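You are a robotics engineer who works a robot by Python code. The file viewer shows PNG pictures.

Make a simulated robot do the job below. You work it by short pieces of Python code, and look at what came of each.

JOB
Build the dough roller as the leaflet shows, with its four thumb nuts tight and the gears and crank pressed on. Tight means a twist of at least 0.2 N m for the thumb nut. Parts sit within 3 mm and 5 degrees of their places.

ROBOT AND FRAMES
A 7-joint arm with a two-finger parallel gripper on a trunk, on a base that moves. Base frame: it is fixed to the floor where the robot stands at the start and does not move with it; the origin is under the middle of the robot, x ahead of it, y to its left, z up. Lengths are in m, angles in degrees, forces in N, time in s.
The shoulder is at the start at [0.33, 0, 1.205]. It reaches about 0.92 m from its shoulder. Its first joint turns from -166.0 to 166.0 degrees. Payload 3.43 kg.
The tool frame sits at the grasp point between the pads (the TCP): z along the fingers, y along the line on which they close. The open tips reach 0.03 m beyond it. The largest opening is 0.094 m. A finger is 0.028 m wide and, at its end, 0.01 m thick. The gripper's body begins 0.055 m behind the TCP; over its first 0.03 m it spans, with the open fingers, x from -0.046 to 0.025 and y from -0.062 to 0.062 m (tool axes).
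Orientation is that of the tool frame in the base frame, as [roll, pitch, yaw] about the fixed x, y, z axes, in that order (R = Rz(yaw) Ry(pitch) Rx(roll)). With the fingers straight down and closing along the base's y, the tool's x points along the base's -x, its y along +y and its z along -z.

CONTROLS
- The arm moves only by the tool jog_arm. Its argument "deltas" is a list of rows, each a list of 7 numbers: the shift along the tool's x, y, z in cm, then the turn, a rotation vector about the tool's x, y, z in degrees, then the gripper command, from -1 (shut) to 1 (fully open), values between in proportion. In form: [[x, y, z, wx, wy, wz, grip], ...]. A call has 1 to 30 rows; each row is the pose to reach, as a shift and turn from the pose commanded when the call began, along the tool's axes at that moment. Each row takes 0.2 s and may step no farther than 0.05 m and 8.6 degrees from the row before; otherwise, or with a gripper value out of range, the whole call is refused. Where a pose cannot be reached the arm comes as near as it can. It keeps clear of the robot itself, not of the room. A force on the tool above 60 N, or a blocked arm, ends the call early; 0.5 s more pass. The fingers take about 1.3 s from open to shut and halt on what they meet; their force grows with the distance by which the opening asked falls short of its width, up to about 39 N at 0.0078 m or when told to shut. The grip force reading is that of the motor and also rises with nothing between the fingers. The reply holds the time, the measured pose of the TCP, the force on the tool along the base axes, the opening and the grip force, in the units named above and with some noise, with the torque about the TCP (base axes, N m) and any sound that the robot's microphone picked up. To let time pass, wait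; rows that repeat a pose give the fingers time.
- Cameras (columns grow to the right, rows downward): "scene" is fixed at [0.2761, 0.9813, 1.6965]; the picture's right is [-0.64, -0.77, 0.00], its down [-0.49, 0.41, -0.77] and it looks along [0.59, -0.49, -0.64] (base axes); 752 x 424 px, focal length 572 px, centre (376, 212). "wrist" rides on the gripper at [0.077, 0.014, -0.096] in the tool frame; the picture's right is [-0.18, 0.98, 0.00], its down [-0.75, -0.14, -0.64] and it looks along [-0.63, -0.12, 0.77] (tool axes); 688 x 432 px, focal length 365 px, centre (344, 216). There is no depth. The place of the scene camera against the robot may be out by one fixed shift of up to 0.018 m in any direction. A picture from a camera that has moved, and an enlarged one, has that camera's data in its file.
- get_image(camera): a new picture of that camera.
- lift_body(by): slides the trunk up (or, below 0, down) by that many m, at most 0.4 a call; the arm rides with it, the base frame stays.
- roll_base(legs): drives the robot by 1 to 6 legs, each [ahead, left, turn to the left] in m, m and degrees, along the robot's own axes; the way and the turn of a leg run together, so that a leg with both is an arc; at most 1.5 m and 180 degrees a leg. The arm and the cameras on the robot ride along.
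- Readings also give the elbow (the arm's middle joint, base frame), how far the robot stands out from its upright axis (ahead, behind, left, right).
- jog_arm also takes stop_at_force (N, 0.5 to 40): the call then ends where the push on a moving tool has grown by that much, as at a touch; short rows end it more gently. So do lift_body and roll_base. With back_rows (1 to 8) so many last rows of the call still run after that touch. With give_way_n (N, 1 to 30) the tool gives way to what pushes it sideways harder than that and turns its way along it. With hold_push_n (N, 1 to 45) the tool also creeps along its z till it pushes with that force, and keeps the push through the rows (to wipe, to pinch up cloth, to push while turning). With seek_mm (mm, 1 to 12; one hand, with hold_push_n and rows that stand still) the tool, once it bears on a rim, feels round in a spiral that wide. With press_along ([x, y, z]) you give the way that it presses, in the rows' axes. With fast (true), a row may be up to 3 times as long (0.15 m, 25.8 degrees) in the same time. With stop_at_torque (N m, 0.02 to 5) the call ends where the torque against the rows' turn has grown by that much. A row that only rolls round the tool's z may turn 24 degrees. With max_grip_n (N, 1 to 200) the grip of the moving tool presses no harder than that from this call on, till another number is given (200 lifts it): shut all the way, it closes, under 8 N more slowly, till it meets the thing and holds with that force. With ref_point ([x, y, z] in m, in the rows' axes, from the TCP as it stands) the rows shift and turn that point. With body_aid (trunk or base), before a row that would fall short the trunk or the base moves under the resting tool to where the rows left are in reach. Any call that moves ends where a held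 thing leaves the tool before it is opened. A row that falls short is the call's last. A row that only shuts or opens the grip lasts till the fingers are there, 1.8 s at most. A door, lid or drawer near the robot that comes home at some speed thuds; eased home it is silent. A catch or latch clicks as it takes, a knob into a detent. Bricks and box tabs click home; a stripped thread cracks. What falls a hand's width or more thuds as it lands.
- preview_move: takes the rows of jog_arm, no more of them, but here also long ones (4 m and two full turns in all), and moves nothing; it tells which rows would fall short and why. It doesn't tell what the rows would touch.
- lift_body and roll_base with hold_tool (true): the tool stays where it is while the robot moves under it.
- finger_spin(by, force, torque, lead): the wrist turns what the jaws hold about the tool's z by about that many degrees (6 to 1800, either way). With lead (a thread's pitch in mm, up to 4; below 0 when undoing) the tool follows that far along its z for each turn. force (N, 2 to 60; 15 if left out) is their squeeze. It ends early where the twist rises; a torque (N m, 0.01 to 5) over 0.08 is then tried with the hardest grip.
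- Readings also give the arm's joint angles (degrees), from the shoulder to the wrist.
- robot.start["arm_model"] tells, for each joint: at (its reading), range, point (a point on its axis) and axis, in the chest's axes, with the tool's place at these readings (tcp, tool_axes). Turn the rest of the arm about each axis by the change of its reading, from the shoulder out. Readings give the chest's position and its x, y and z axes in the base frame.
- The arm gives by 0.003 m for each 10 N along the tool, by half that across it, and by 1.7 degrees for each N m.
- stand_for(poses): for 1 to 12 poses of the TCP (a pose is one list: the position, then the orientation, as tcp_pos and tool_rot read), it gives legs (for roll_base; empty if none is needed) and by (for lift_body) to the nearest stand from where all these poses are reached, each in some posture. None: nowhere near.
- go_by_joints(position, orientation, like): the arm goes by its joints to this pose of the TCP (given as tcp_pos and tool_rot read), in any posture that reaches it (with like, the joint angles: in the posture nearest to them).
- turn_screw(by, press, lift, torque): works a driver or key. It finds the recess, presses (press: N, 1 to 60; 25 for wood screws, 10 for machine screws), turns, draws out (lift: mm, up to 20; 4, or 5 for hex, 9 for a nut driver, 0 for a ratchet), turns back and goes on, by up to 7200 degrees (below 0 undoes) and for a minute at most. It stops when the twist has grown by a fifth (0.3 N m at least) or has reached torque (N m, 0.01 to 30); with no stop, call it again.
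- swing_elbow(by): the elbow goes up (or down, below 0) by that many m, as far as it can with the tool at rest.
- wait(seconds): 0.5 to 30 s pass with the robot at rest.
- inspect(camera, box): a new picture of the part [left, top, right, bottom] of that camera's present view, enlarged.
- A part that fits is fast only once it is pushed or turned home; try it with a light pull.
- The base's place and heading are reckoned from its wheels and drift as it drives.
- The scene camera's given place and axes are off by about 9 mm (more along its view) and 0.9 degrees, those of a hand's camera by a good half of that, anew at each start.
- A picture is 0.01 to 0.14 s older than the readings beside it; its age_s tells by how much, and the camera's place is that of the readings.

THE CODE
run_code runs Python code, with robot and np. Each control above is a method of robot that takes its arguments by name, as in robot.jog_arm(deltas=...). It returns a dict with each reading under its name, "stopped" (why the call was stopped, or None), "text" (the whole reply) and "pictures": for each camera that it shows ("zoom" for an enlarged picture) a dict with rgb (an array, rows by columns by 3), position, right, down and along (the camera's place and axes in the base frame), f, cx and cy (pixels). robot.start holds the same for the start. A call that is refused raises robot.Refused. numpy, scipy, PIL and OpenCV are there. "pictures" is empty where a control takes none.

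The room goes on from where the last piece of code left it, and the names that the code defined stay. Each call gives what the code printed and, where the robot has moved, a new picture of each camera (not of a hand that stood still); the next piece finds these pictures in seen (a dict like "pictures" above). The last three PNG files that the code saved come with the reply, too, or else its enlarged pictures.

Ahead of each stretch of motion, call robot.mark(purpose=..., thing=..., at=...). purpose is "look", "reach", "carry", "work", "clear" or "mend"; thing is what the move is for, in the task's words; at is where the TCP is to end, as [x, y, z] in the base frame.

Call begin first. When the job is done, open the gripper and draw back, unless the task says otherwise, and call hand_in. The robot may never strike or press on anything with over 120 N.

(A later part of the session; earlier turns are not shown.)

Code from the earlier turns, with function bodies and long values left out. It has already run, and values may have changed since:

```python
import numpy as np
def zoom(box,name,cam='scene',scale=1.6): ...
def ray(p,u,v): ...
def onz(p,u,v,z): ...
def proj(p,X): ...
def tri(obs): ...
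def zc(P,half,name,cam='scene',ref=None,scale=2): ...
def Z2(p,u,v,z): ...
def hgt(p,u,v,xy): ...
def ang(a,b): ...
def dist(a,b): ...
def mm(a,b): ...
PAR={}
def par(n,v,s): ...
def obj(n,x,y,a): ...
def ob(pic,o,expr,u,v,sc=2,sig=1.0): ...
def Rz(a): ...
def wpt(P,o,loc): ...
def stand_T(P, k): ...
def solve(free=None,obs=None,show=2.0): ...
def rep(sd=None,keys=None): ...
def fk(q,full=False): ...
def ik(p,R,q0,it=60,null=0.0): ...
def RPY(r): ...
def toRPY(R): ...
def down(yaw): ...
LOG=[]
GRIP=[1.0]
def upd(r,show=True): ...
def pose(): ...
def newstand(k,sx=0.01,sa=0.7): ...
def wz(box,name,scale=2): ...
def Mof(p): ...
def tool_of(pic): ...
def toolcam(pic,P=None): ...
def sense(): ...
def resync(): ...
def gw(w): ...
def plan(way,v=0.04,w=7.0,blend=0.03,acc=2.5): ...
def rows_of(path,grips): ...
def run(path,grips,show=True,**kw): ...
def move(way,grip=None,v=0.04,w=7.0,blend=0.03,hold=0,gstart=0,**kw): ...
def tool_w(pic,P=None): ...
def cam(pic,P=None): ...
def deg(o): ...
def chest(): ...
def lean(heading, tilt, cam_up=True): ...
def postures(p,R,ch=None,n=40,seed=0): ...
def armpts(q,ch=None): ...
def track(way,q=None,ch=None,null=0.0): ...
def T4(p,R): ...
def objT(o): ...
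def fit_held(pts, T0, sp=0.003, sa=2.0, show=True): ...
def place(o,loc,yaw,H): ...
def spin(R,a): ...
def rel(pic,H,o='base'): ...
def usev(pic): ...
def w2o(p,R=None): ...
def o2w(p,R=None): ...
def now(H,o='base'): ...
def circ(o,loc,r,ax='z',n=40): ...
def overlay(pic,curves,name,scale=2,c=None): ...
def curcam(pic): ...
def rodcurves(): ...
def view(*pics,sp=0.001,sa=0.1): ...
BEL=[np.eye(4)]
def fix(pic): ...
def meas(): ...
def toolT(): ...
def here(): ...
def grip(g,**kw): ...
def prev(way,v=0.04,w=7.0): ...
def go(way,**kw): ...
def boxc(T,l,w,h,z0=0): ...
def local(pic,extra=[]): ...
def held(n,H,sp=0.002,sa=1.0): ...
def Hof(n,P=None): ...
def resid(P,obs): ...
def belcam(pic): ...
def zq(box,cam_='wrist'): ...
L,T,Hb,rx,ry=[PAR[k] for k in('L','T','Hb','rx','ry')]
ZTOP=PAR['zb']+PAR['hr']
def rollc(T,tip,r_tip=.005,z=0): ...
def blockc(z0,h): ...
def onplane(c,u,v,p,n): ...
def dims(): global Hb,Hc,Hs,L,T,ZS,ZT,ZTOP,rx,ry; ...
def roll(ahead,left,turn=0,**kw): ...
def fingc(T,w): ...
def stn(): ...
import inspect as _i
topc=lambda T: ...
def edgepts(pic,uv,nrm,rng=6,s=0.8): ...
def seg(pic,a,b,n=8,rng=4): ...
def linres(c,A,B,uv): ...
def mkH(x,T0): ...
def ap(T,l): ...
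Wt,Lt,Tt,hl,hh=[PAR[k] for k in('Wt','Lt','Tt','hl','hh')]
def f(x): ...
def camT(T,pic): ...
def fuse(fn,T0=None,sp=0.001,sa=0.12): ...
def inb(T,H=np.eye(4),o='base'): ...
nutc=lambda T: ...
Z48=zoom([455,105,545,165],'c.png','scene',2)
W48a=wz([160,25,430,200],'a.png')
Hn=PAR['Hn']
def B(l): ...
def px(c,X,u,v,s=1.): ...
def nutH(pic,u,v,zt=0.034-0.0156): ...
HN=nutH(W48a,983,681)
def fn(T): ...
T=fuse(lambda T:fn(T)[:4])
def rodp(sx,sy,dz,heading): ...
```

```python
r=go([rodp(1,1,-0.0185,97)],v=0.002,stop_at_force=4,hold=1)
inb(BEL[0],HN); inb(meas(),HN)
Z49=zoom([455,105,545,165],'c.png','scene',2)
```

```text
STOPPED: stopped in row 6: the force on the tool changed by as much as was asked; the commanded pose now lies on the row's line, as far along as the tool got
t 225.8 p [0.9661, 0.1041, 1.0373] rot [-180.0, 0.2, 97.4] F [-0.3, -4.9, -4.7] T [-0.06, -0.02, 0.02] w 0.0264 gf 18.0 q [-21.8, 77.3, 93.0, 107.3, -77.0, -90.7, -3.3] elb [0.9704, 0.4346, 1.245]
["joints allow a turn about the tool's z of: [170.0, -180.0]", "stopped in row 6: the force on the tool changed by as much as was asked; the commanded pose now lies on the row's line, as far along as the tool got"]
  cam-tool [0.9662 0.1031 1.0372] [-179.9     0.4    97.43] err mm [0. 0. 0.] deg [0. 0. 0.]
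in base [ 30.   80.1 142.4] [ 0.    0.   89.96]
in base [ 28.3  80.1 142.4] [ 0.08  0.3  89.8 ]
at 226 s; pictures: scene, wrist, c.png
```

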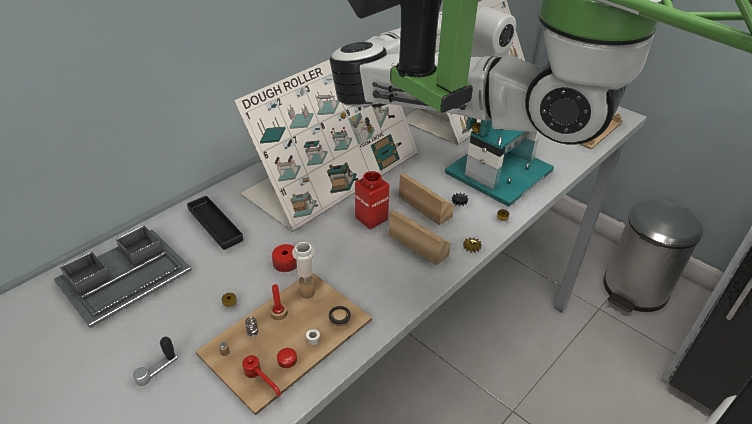

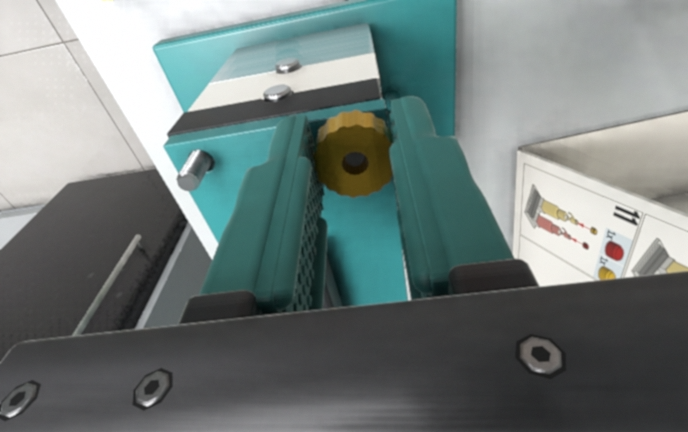

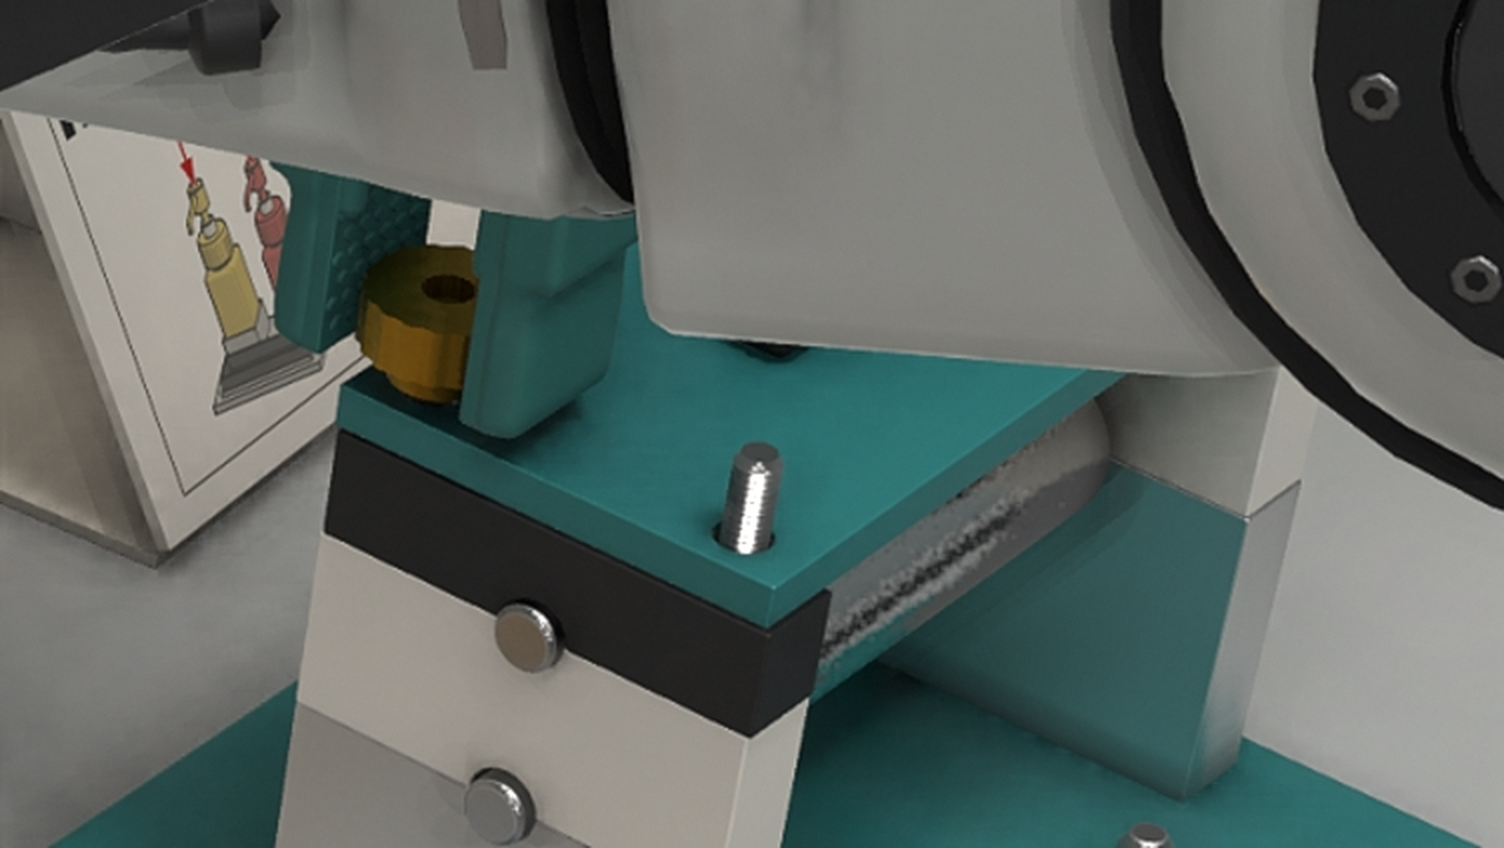

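```python
p0,R0=here()
robot.mark(purpose='work',thing='thumb nut',at=[float(x) for x in p0-[0,0,0.0045]])
go([(p0+[0,-0.0007,-0.001],R0)],v=0.003)
r=upd(robot.finger_spin(by=1800,force=15,torque=0.35,lead=1.25)); sense(); BEL[0]=meas(); inb(meas(),HN)
Z49=zoom([455,105,545,165],'c.png','scene',2)
```

```text
t 226.4 p [0.9661, 0.1043, 1.0374] rot [179.8, 0.0, 97.4] F [-0.3, -1.5, 0.1] T [-0.05, 0.02, 0.02] w 0.0264 gf 17.8 q [-21.6, 77.3, 93.1, 107.3, -76.8, -90.9, -3.5] elb [0.9702, 0.4333, 1.2447]
["joints allow a turn about the tool's z of: [170.0, -180.0]"]
  cam-tool [0.968  0.1031 1.0384] [179.7    0.18  97.51] err mm [0.2 0.2 2.1] deg [-0.14 -0.3  -0.07]
t 286.0 p [0.9672, 0.1034, 1.0348] rot [179.5, -0.5, -53.0] F [0.2, -0.1, -0.1] T [0.0, 0.0, 0.03] w 0.0411 gf 0.0 q [-22.4, 70.7, 88.0, 107.4, -72.2, -96.8, 149.4] elb [0.959, 0.4374, 1.2077]
['mean force: [-0.43, 0.0, -0.25]', 'fingers rolled: 1050.0', 'strokes: 7']
in base [ 29.4  80.6 139.5] [ -0.5   -0.4  -60.62]
at 286 s; pictures: scene, wrist, c.png
```

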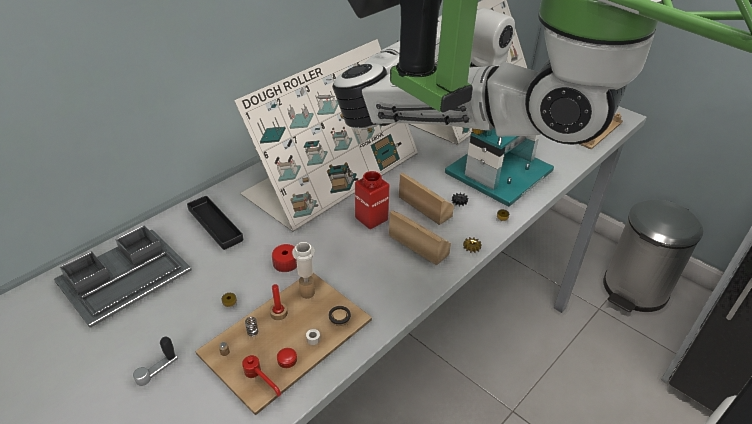

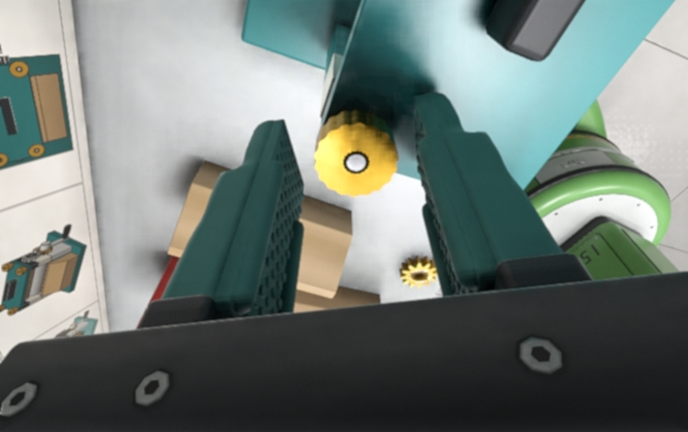

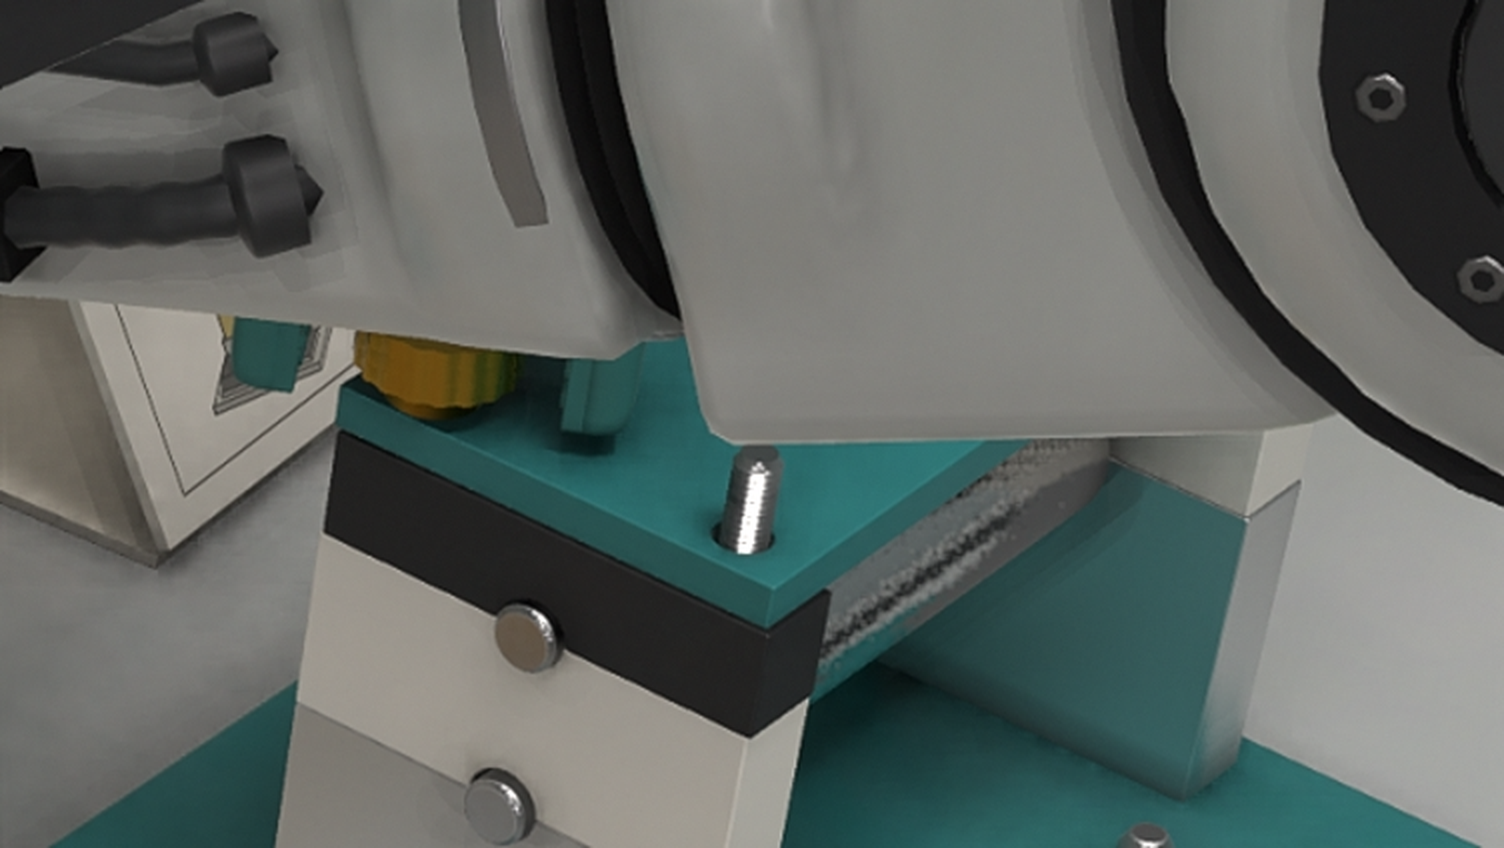

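```python
print(LOG[-1]['text'])
r=upd(robot.finger_spin(by=900,force=15,torque=0.35,lead=1.25)); sense(); BEL[0]=meas(); inb(meas(),HN)
Z49=zoom([455,105,545,165],'c.png','scene',2); W49=wz([250,80,460,220],'a.png')
```

```text
time: 286.0
tcp_pos: [0.9672, 0.1034, 1.0348]
tool_rot: [179.5, -0.5, -53.0]
contact_force: [0.2, -0.1, -0.1]
mean force: [-0.43, 0.0, -0.25]
torque: [0.0, 0.0, 0.03]
gripper_width: 0.0411
grasp_force: 0.0
joint angles: [-22.4, 70.7, 88.0, 107.4, -72.2, -96.8, 149.4]
elbow: [0.959, 0.4374, 1.2077]
trunk travel left (down, up): [-0.524, 0.086]
robot x, y, heading: [0.2894, 0.3381, 0.0]
stands out: [0.782, 0.45, 0.292, 0.327]
chest position: [0.6217, 0.3367, 1.3306]
chest axes: [[1.0, -0.0022, -0.0002], [0.0022, 1.0, 0.0], [0.0002, 0.0, 1.0]]
fingers rolled: 1050.0
strokes: 7
STOPPED: it turns too hard, or the strokes slip, at about 0.33 N m
t 333.0 p [0.9661, 0.1029, 1.0318] rot [179.7, 0.7, 10.5] F [0.5, -0.3, 0.3] T [0.0, -0.02, -0.01] w 0.0411 gf 0.1 q [-22.3, 64.6, 83.0, 107.4, -67.9, -103.1, 88.4] elb [0.9473, 0.4284, 1.1747]
['mean force: [-0.32, 0.16, 0.21]', 'fingers rolled: 261.0', 'strokes: 5', 'stopped: it turns too hard, or the strokes slip, at about 0.33 N m']
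in base [ 28.1  80.1 137.4] [-0.3   0.81  2.91]
at 333 s; pictures: scene, wrist, c.png, a.png
```

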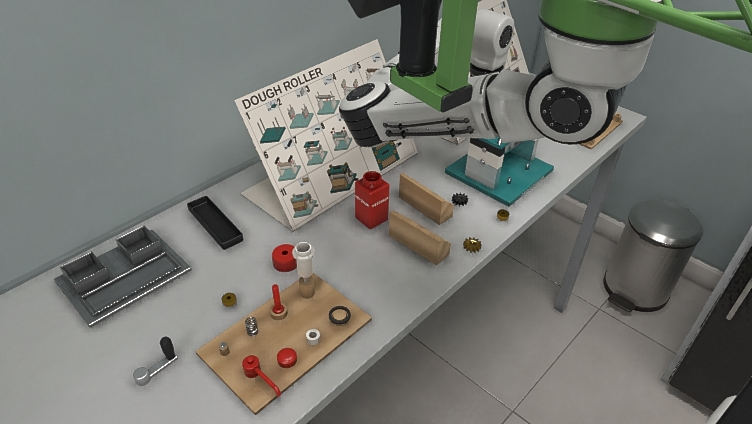

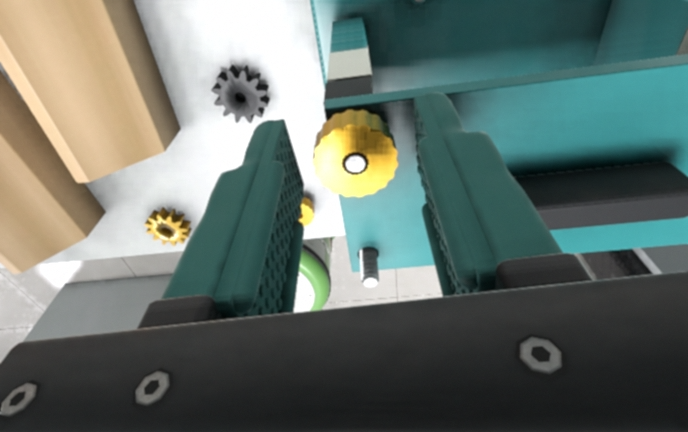

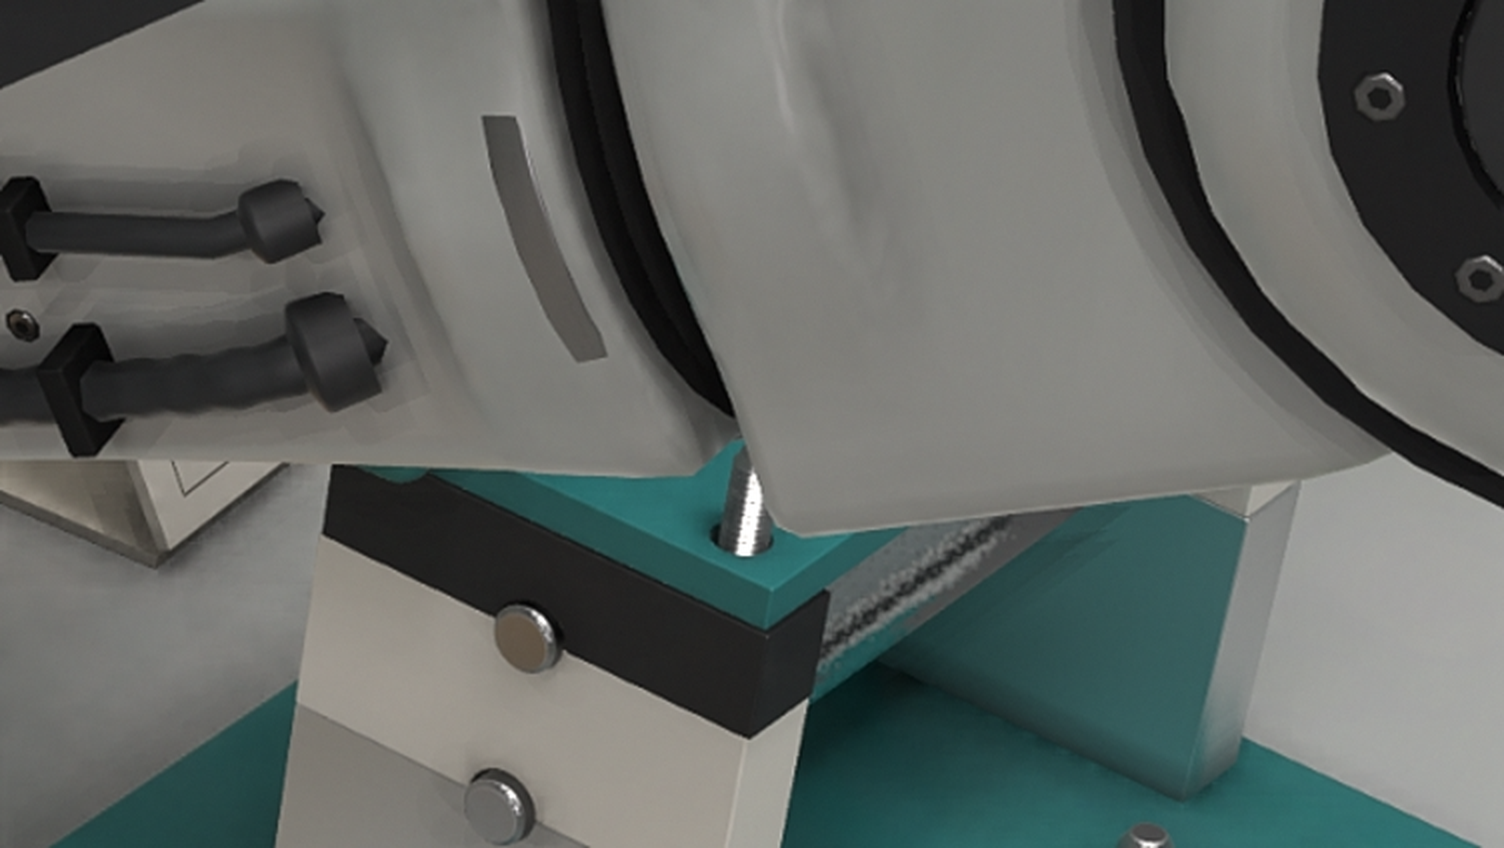

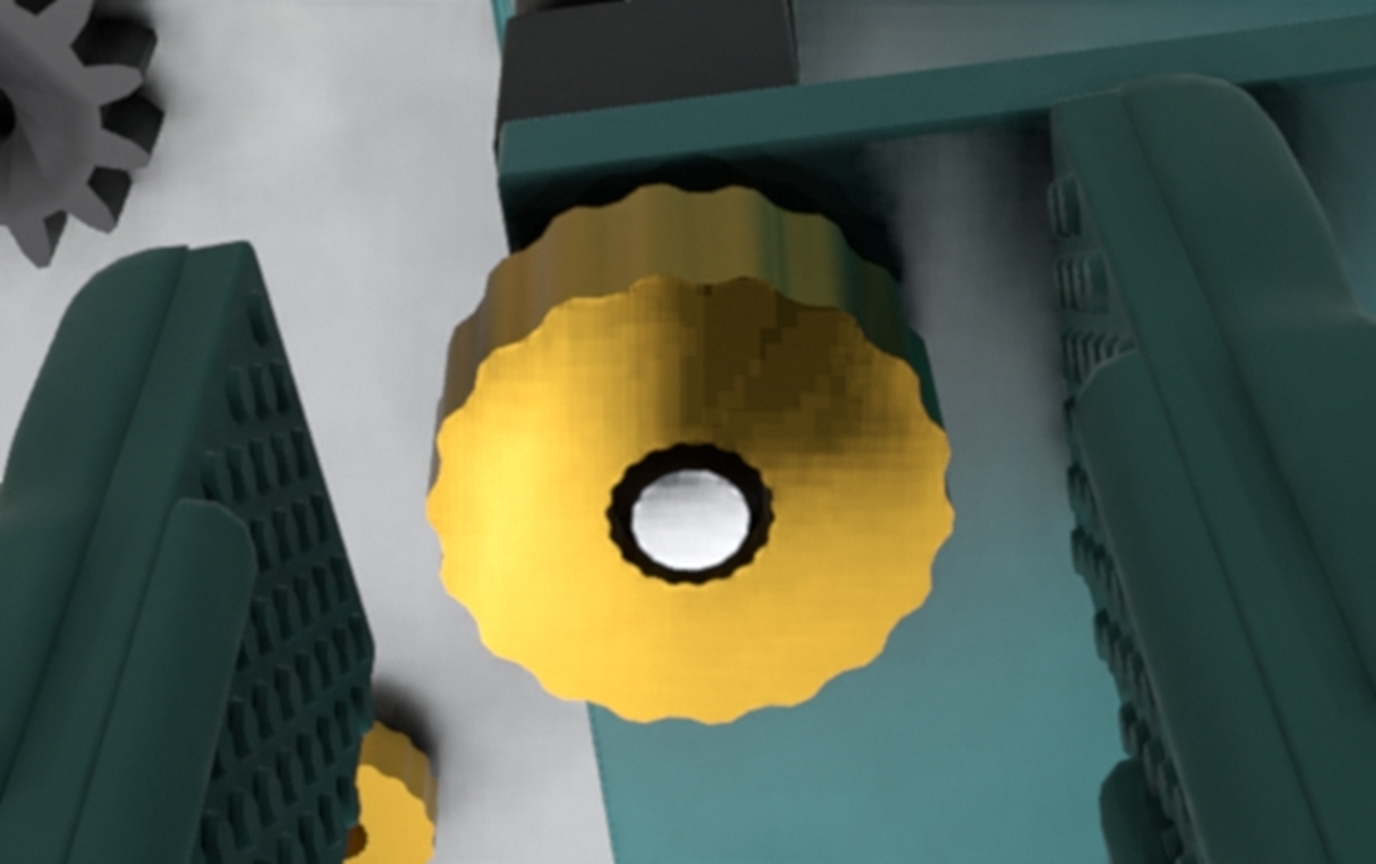

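```python
W49f=wz([0,0,688,432],'a.png'); W49g=wz([120,180,220,260],'b.png')
p0,R0=here(); pn=wpt(PAR,'n2',[0,0,0]); Rn=down(147)
way=[(p0+[0,0,0.03],R0),(np.r_[pn[:2]+[0.02,0.0],1.075],down(110)),(np.r_[pn[:2],1.02],Rn),(np.r_[pn[:2],0.895],Rn)]
q=prev(way)
rows=[[0,0,0.0083*(i+1),0,0,-23.5*(i+1),GRIP[0]] for i in range(10)]
try: print(robot.preview_move(deltas=rows)['text'])
except robot.Refused as e: print(e)
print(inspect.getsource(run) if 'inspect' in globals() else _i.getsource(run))
```

```text
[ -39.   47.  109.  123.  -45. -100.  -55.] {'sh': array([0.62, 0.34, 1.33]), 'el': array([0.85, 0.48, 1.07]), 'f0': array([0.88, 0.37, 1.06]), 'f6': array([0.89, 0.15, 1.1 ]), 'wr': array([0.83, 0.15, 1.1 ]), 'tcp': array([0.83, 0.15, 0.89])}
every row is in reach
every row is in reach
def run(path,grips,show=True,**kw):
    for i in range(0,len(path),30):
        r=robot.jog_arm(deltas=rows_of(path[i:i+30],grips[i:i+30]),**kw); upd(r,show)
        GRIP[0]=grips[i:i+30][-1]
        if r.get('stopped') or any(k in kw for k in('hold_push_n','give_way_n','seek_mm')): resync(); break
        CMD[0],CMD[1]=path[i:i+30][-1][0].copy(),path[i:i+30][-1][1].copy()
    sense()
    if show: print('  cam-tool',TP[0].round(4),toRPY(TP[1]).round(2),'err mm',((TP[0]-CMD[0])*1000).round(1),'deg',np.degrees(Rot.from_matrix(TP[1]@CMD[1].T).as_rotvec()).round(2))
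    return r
at 333 s; pictures: scene, wrist, a.png, b.png
```

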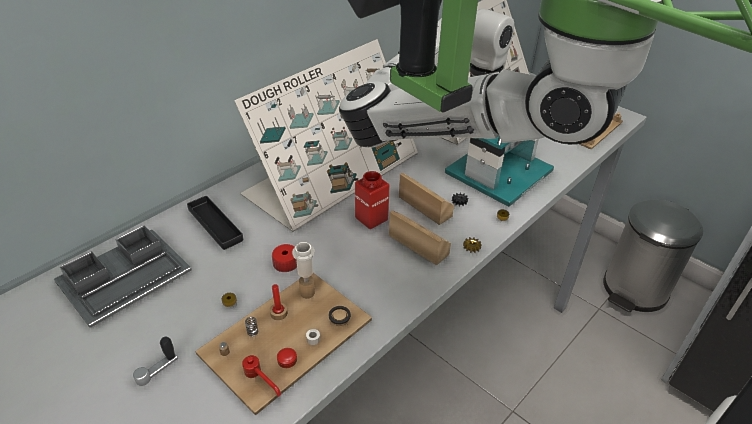

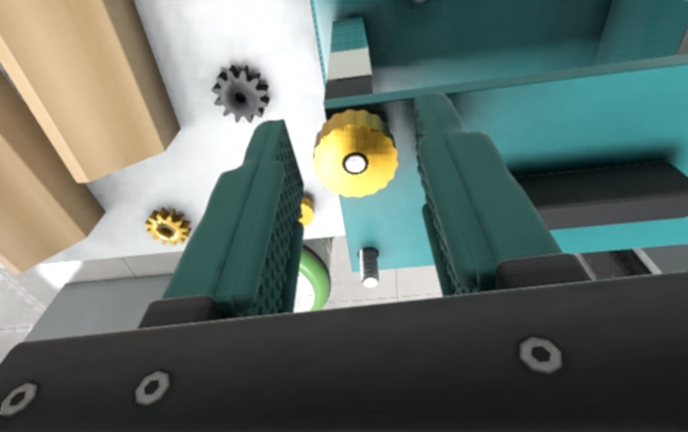

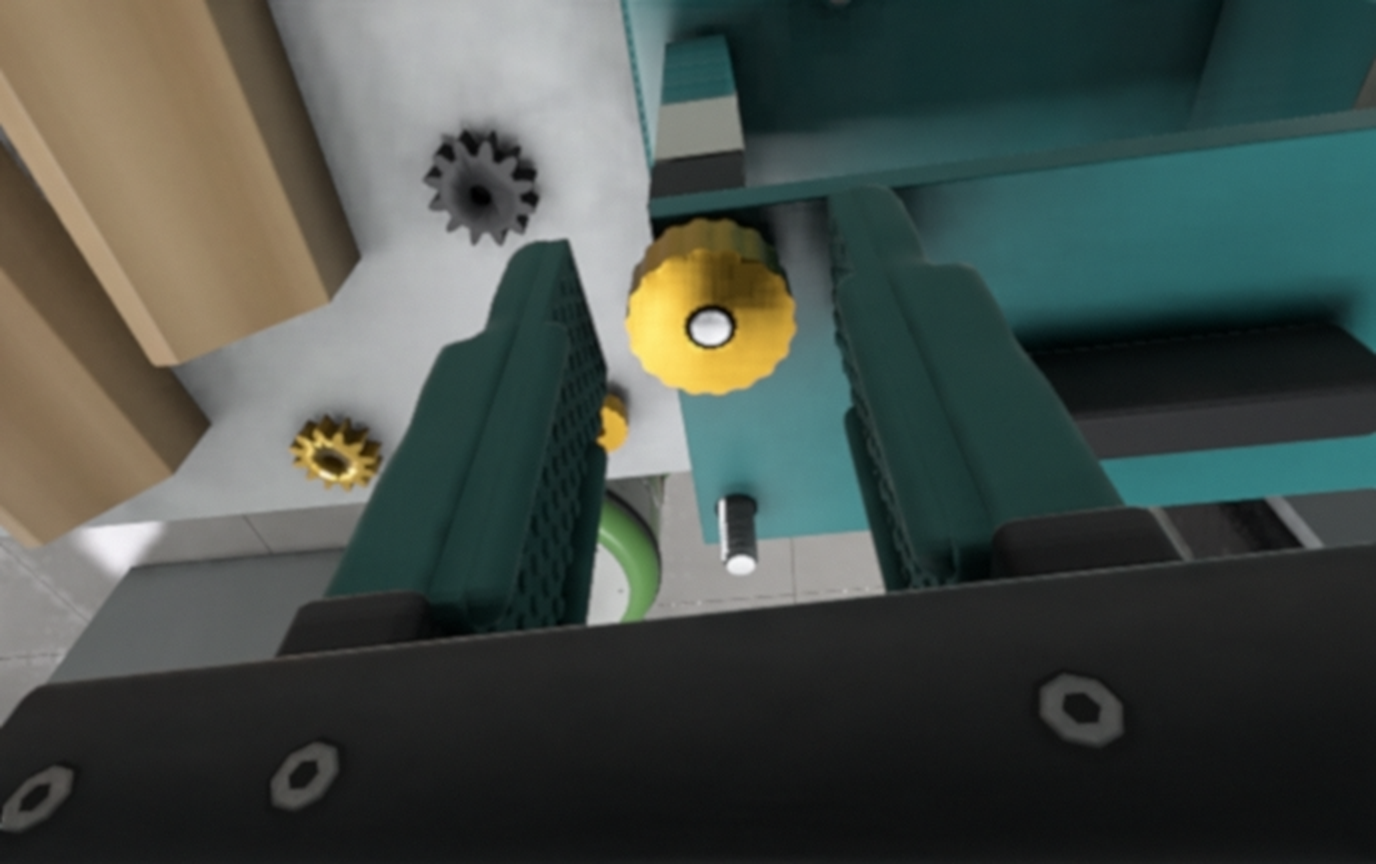

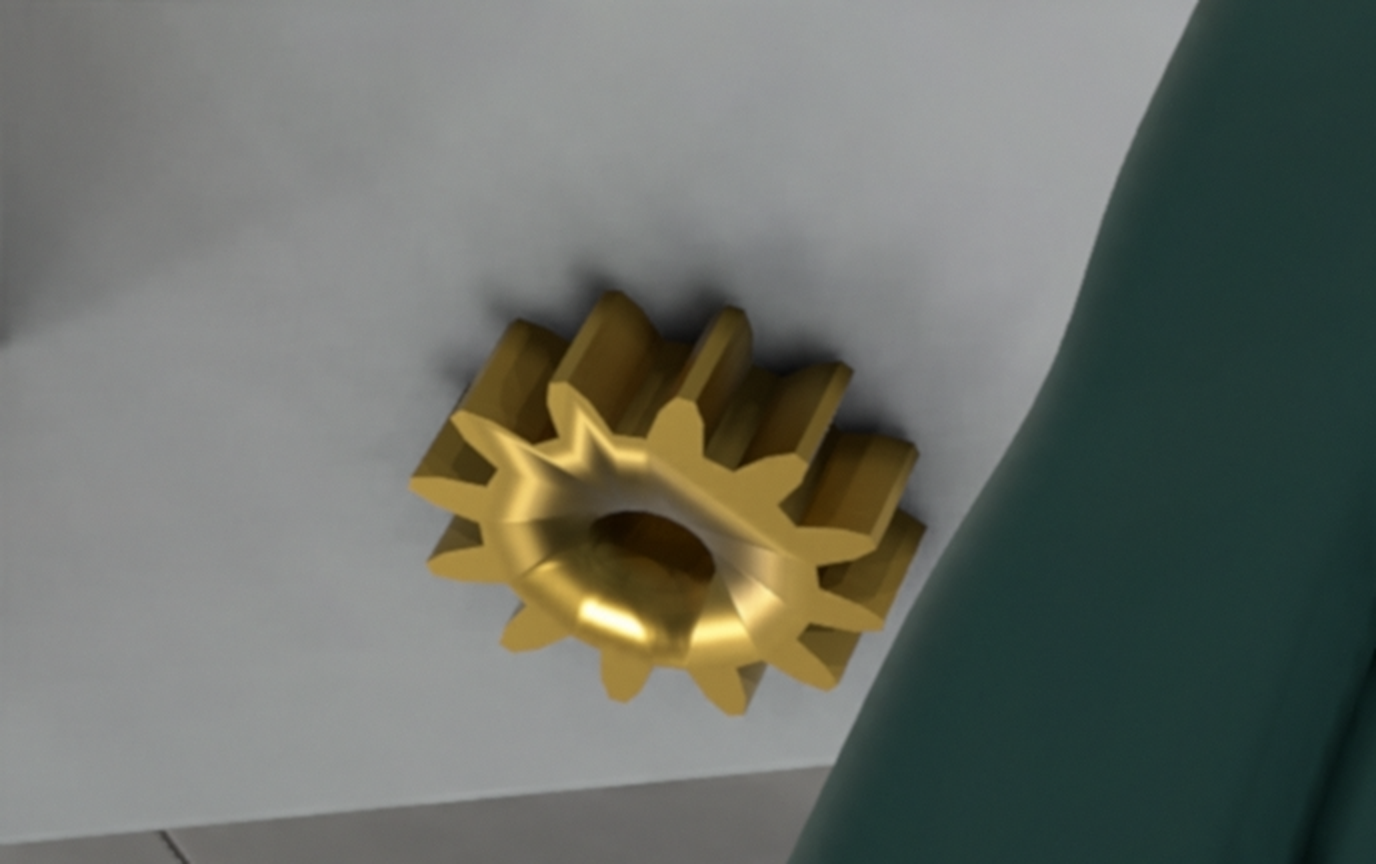

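```python
def gj(p,R,like):
    po,Ro=w2o(np.array(p,float),R)
    r=upd(robot.go_by_joints(position=[float(x) for x in po],orientation=[float(x) for x in toRPY(Ro)],like=[float(x) for x in like])); sense(); BEL[0]=meas(); return r
def ikw(p,R,q0):
    po,Ro=w2o(np.array(p,float),R); q,e=ik(po-chest(),Ro,np.array(q0,float),it=80); print(q.round(),round(e,4),{k:v.round(2) for k,v in armpts(q).items()}); return q
GRIP[0]=gw(0.041)
pa=np.r_[pn[:2],1.065]
qa=ikw(pa,Rn,[-21.4,82,92.8,107.1,-80,-91.2,-50])
robot.mark(purpose='clear',thing='thumb nut',at=[float(x) for x in p0+[0,0,.04]])
go([(p0+[0,0,0.04],R0)],v=0.025,grip=gw(0.046))
robot.mark(purpose='reach',thing='thumb nut',at=[float(x) for x in pn+[0,0,.034]])
gj(pa,Rn,qa)
r=go([(np.r_[pn[:2],0.935],Rn)],v=0.03,hold=2)
W50=wz([0,0,688,432],'a.png')
overlay(W50,nutc(objT('n2'))+boxc(objT('base'),2*PAR['bx'],2*PAR['by'],PAR['zb'])+rodcurves(),'b.png',c=belcam(W50))
```

```text
[-23.  79.  95. 134. -78. -94. -79.] 0.0 {'sh': array([0.62, 0.34, 1.33]), 'el': array([0.97, 0.44, 1.25]), 'f0': array([0.97, 0.33, 1.25]), 'f6': array([0.89, 0.12, 1.27]), 'wr': array([0.83, 0.15, 1.27]), 'tcp': array([0.83, 0.15, 1.06])}
t 334.2 p [0.9656, 0.103, 1.0722] rot [179.6, 0.7, 10.5] F [0.7, -0.4, 1.1] T [0.02, 0.02, 0.0] w 0.0462 gf 0.1 q [-21.4, 73.2, 84.2, 108.2, -76.3, -100.0, 84.7] elb [0.9662, 0.4302, 1.2257]
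["joints allow a turn about the tool's z of: [90.0, -260.0]"]
  cam-tool [0.9659 0.1024 1.074 ] [179.72   0.81  10.58] err mm [-0.6 -0.7  1.8] deg [0.01 0.03 0.06]
t 338.1 p [0.8263, 0.1456, 1.0642] rot [179.8, 0.3, 147.5] F [-0.3, -0.2, 0.0] T [0.01, -0.01, -0.01] w 0.0462 gf 0.1 q [-22.8, 77.1, 93.9, 133.8, -77.6, -96.2, -78.4] elb [0.9677, 0.4411, 1.2428]
t 340.0 p [0.8236, 0.1457, 0.9336] rot [-179.6, -0.4, 147.5] F [-0.7, 0.0, 0.1] T [-0.04, 0.01, 0.02] w 0.0462 gf 0.0 q [-26.1, 67.9, 111.8, 125.4, -60.0, -86.3, -72.2] elb [0.9399, 0.4557, 1.1775]
['mean force: [0.12, -0.2, -0.32]', "joints allow a turn about the tool's z of: [270.0, -120.0]"]
  cam-tool [0.8254 0.1446 0.9347] [-179.64   -0.12  147.57] err mm [-0.9 -0.5  0.5] deg [-0.24  0.33 -0.01]
at 340 s; pictures: scene, wrist, a.png, b.png
```

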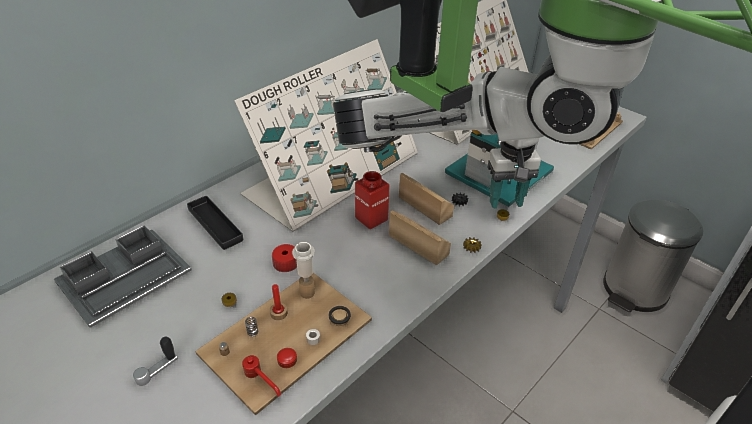

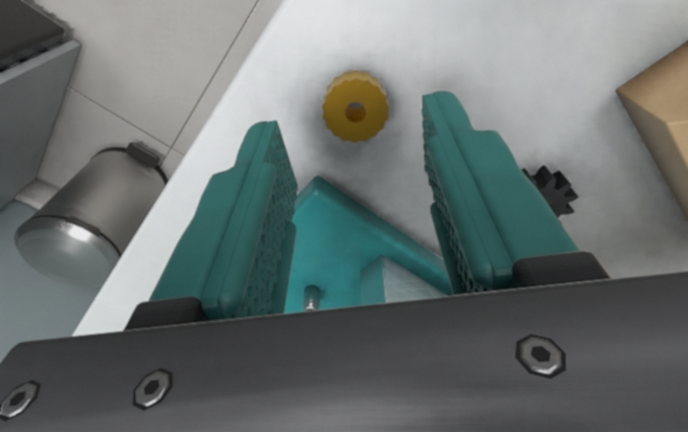

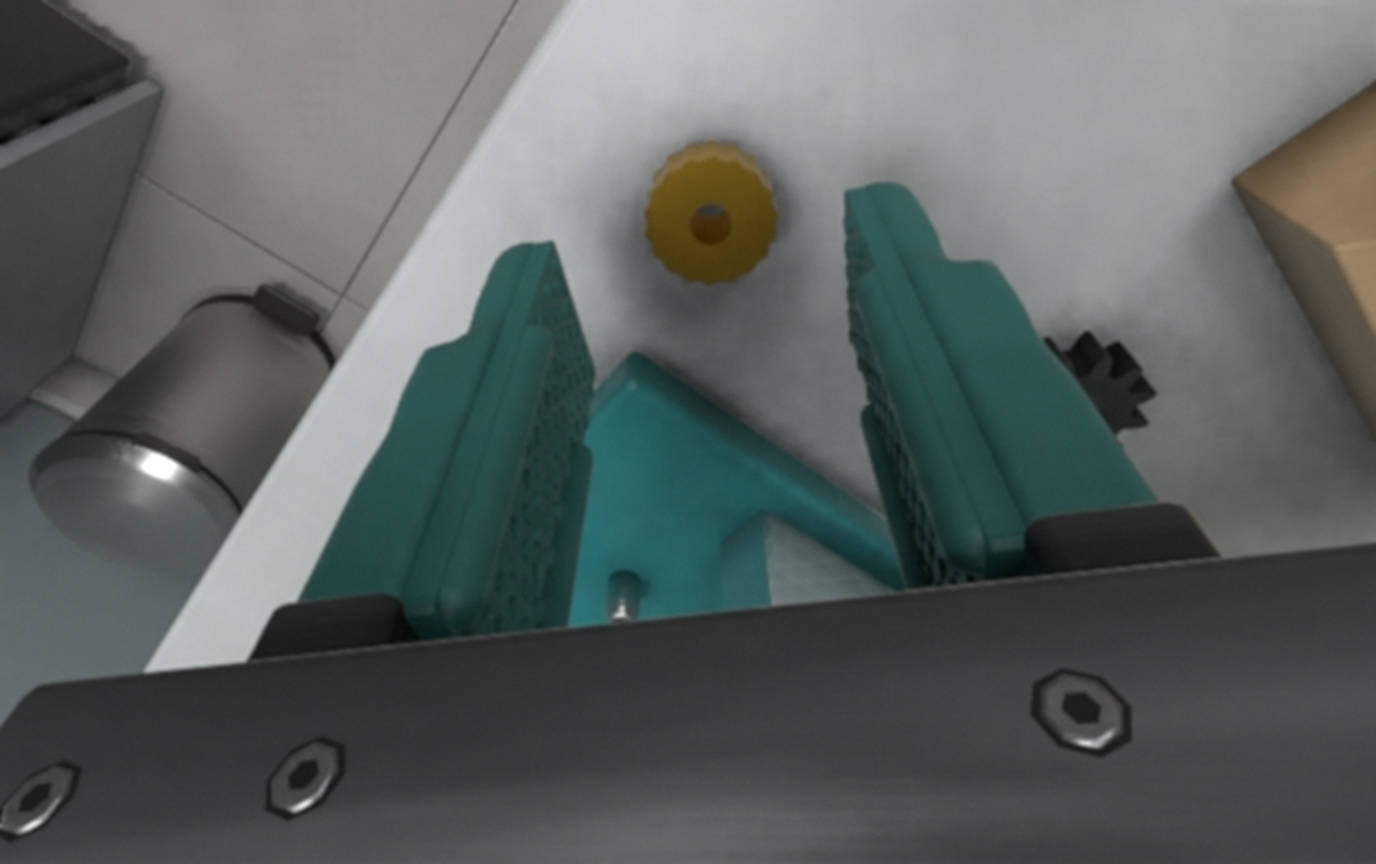

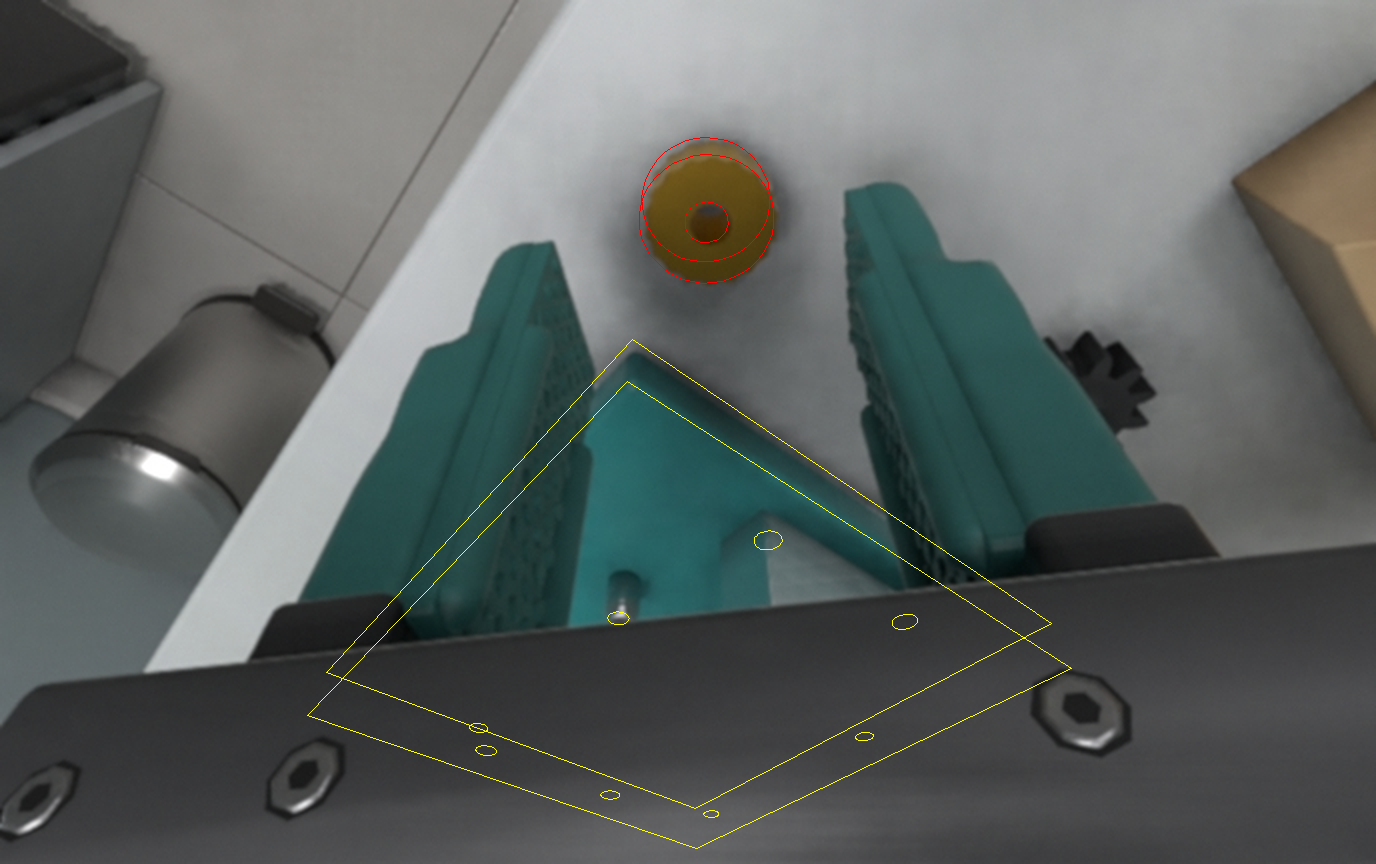

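```python
T=fuse(lambda T:[px(camT(T,W50),pn+[0,0,Hn],711,224.5,.5)]); BEL[0]=T
r=go([(pn+[0,0,0.05],Rn),(pn+[0,0,0.034],Rn)],v=0.012,blend=0.01,hold=1,grip=gw(0.040))
r=grip(-1,max_grip_n=20)
assert 0.024<r['gripper_width']<0.029
HN=T4([0,0,0.034],np.diag([1.,-1,-1]))
p0,R0=here(); pr,Rr=rodp(-1,1,0.007,240)
robot.mark(purpose='carry',thing='thumb nut',at=[float(x) for x in rodp(-1,1,-0.0125,240)[0]])
r=go([(np.r_[p0[:2],0.96],R0),(np.r_[p0[:2],1.05],down(175)),(np.r_[(p0[:2]+pr[:2])/2,1.08],down(215)),(pr+[0,0,0.012],Rr),(pr,Rr)],v=0.03,w=8,blend=0.02,hold=2)
W51=wz([0,0,688,432],'a.png')
Ttop=objT('base')@T4([0,0,0.130],np.eye(3))
overlay(W51,nutc(toolT()@HN)+rodcurves()+topc(Ttop),'b.png',c=belcam(W51))
Z51=zoom([455,105,545,165],'c.png','scene',2)
```

```text
fuse [ 1.1 -0.2  0.4] [-0.   -0.02 -0.  ] [0.1 0.2]
t 342.2 p [0.8246, 0.1459, 0.8935] rot [179.8, 0.1, 147.5] F [0.2, 0.2, 0.0] T [-0.02, 0.0, 0.03] w 0.04 gf 0.2 q [-26.7, 65.2, 116.0, 121.8, -55.1, -83.4, -70.7] elb [0.9293, 0.4543, 1.1584]
["joints allow a turn about the tool's z of: [270.0, -140.0]"]
  cam-tool [0.8248 0.1463 0.8958] [179.86   0.16 147.47] err mm [-1.5  1.3  1. ] deg [ 0.03 -0.18 -0.11]
t 343.8 p [0.826, 0.1465, 0.8928] rot [179.8, 0.0, 147.5] F [0.4, -0.2, -0.2] T [0.01, -0.01, -0.01] w 0.026 gf 17.5 q [-26.7, 65.2, 116.0, 121.6, -55.1, -83.3, -70.5] elb [0.9293, 0.4543, 1.1584]
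['mean force: [0.13, -0.09, 0.06]', "joints allow a turn about the tool's z of: [270.0, -140.0]"]
  cam-tool [0.8261 0.1459 0.8932] [179.8    0.21 147.49] err mm [-0.2  0.8 -1.6] deg [ 0.05 -0.26 -0.08]
t 347.5 p [0.9076, 0.0962, 1.0564] rot [-179.8, 0.1, -119.3] F [0.1, -0.6, -0.5] T [-0.01, 0.02, 0.01] w 0.026 gf 16.7 q [-19.4, 73.0, 88.8, 116.5, -75.1, -98.5, -156.5] elb [0.972, 0.4183, 1.2209]
['mean force: [-0.01, -0.28, -1.0]', "joints allow a turn about the tool's z of: [330.0, -20.0]"]
  cam-tool [0.9091 0.0958 1.0561] [-179.65    0.24 -119.32] err mm [ 0.9  0.5 -1. ] deg [ 0.03 -0.39  0.1 ]
at 348 s; pictures: scene, wrist, a.png, b.png, c.png
```

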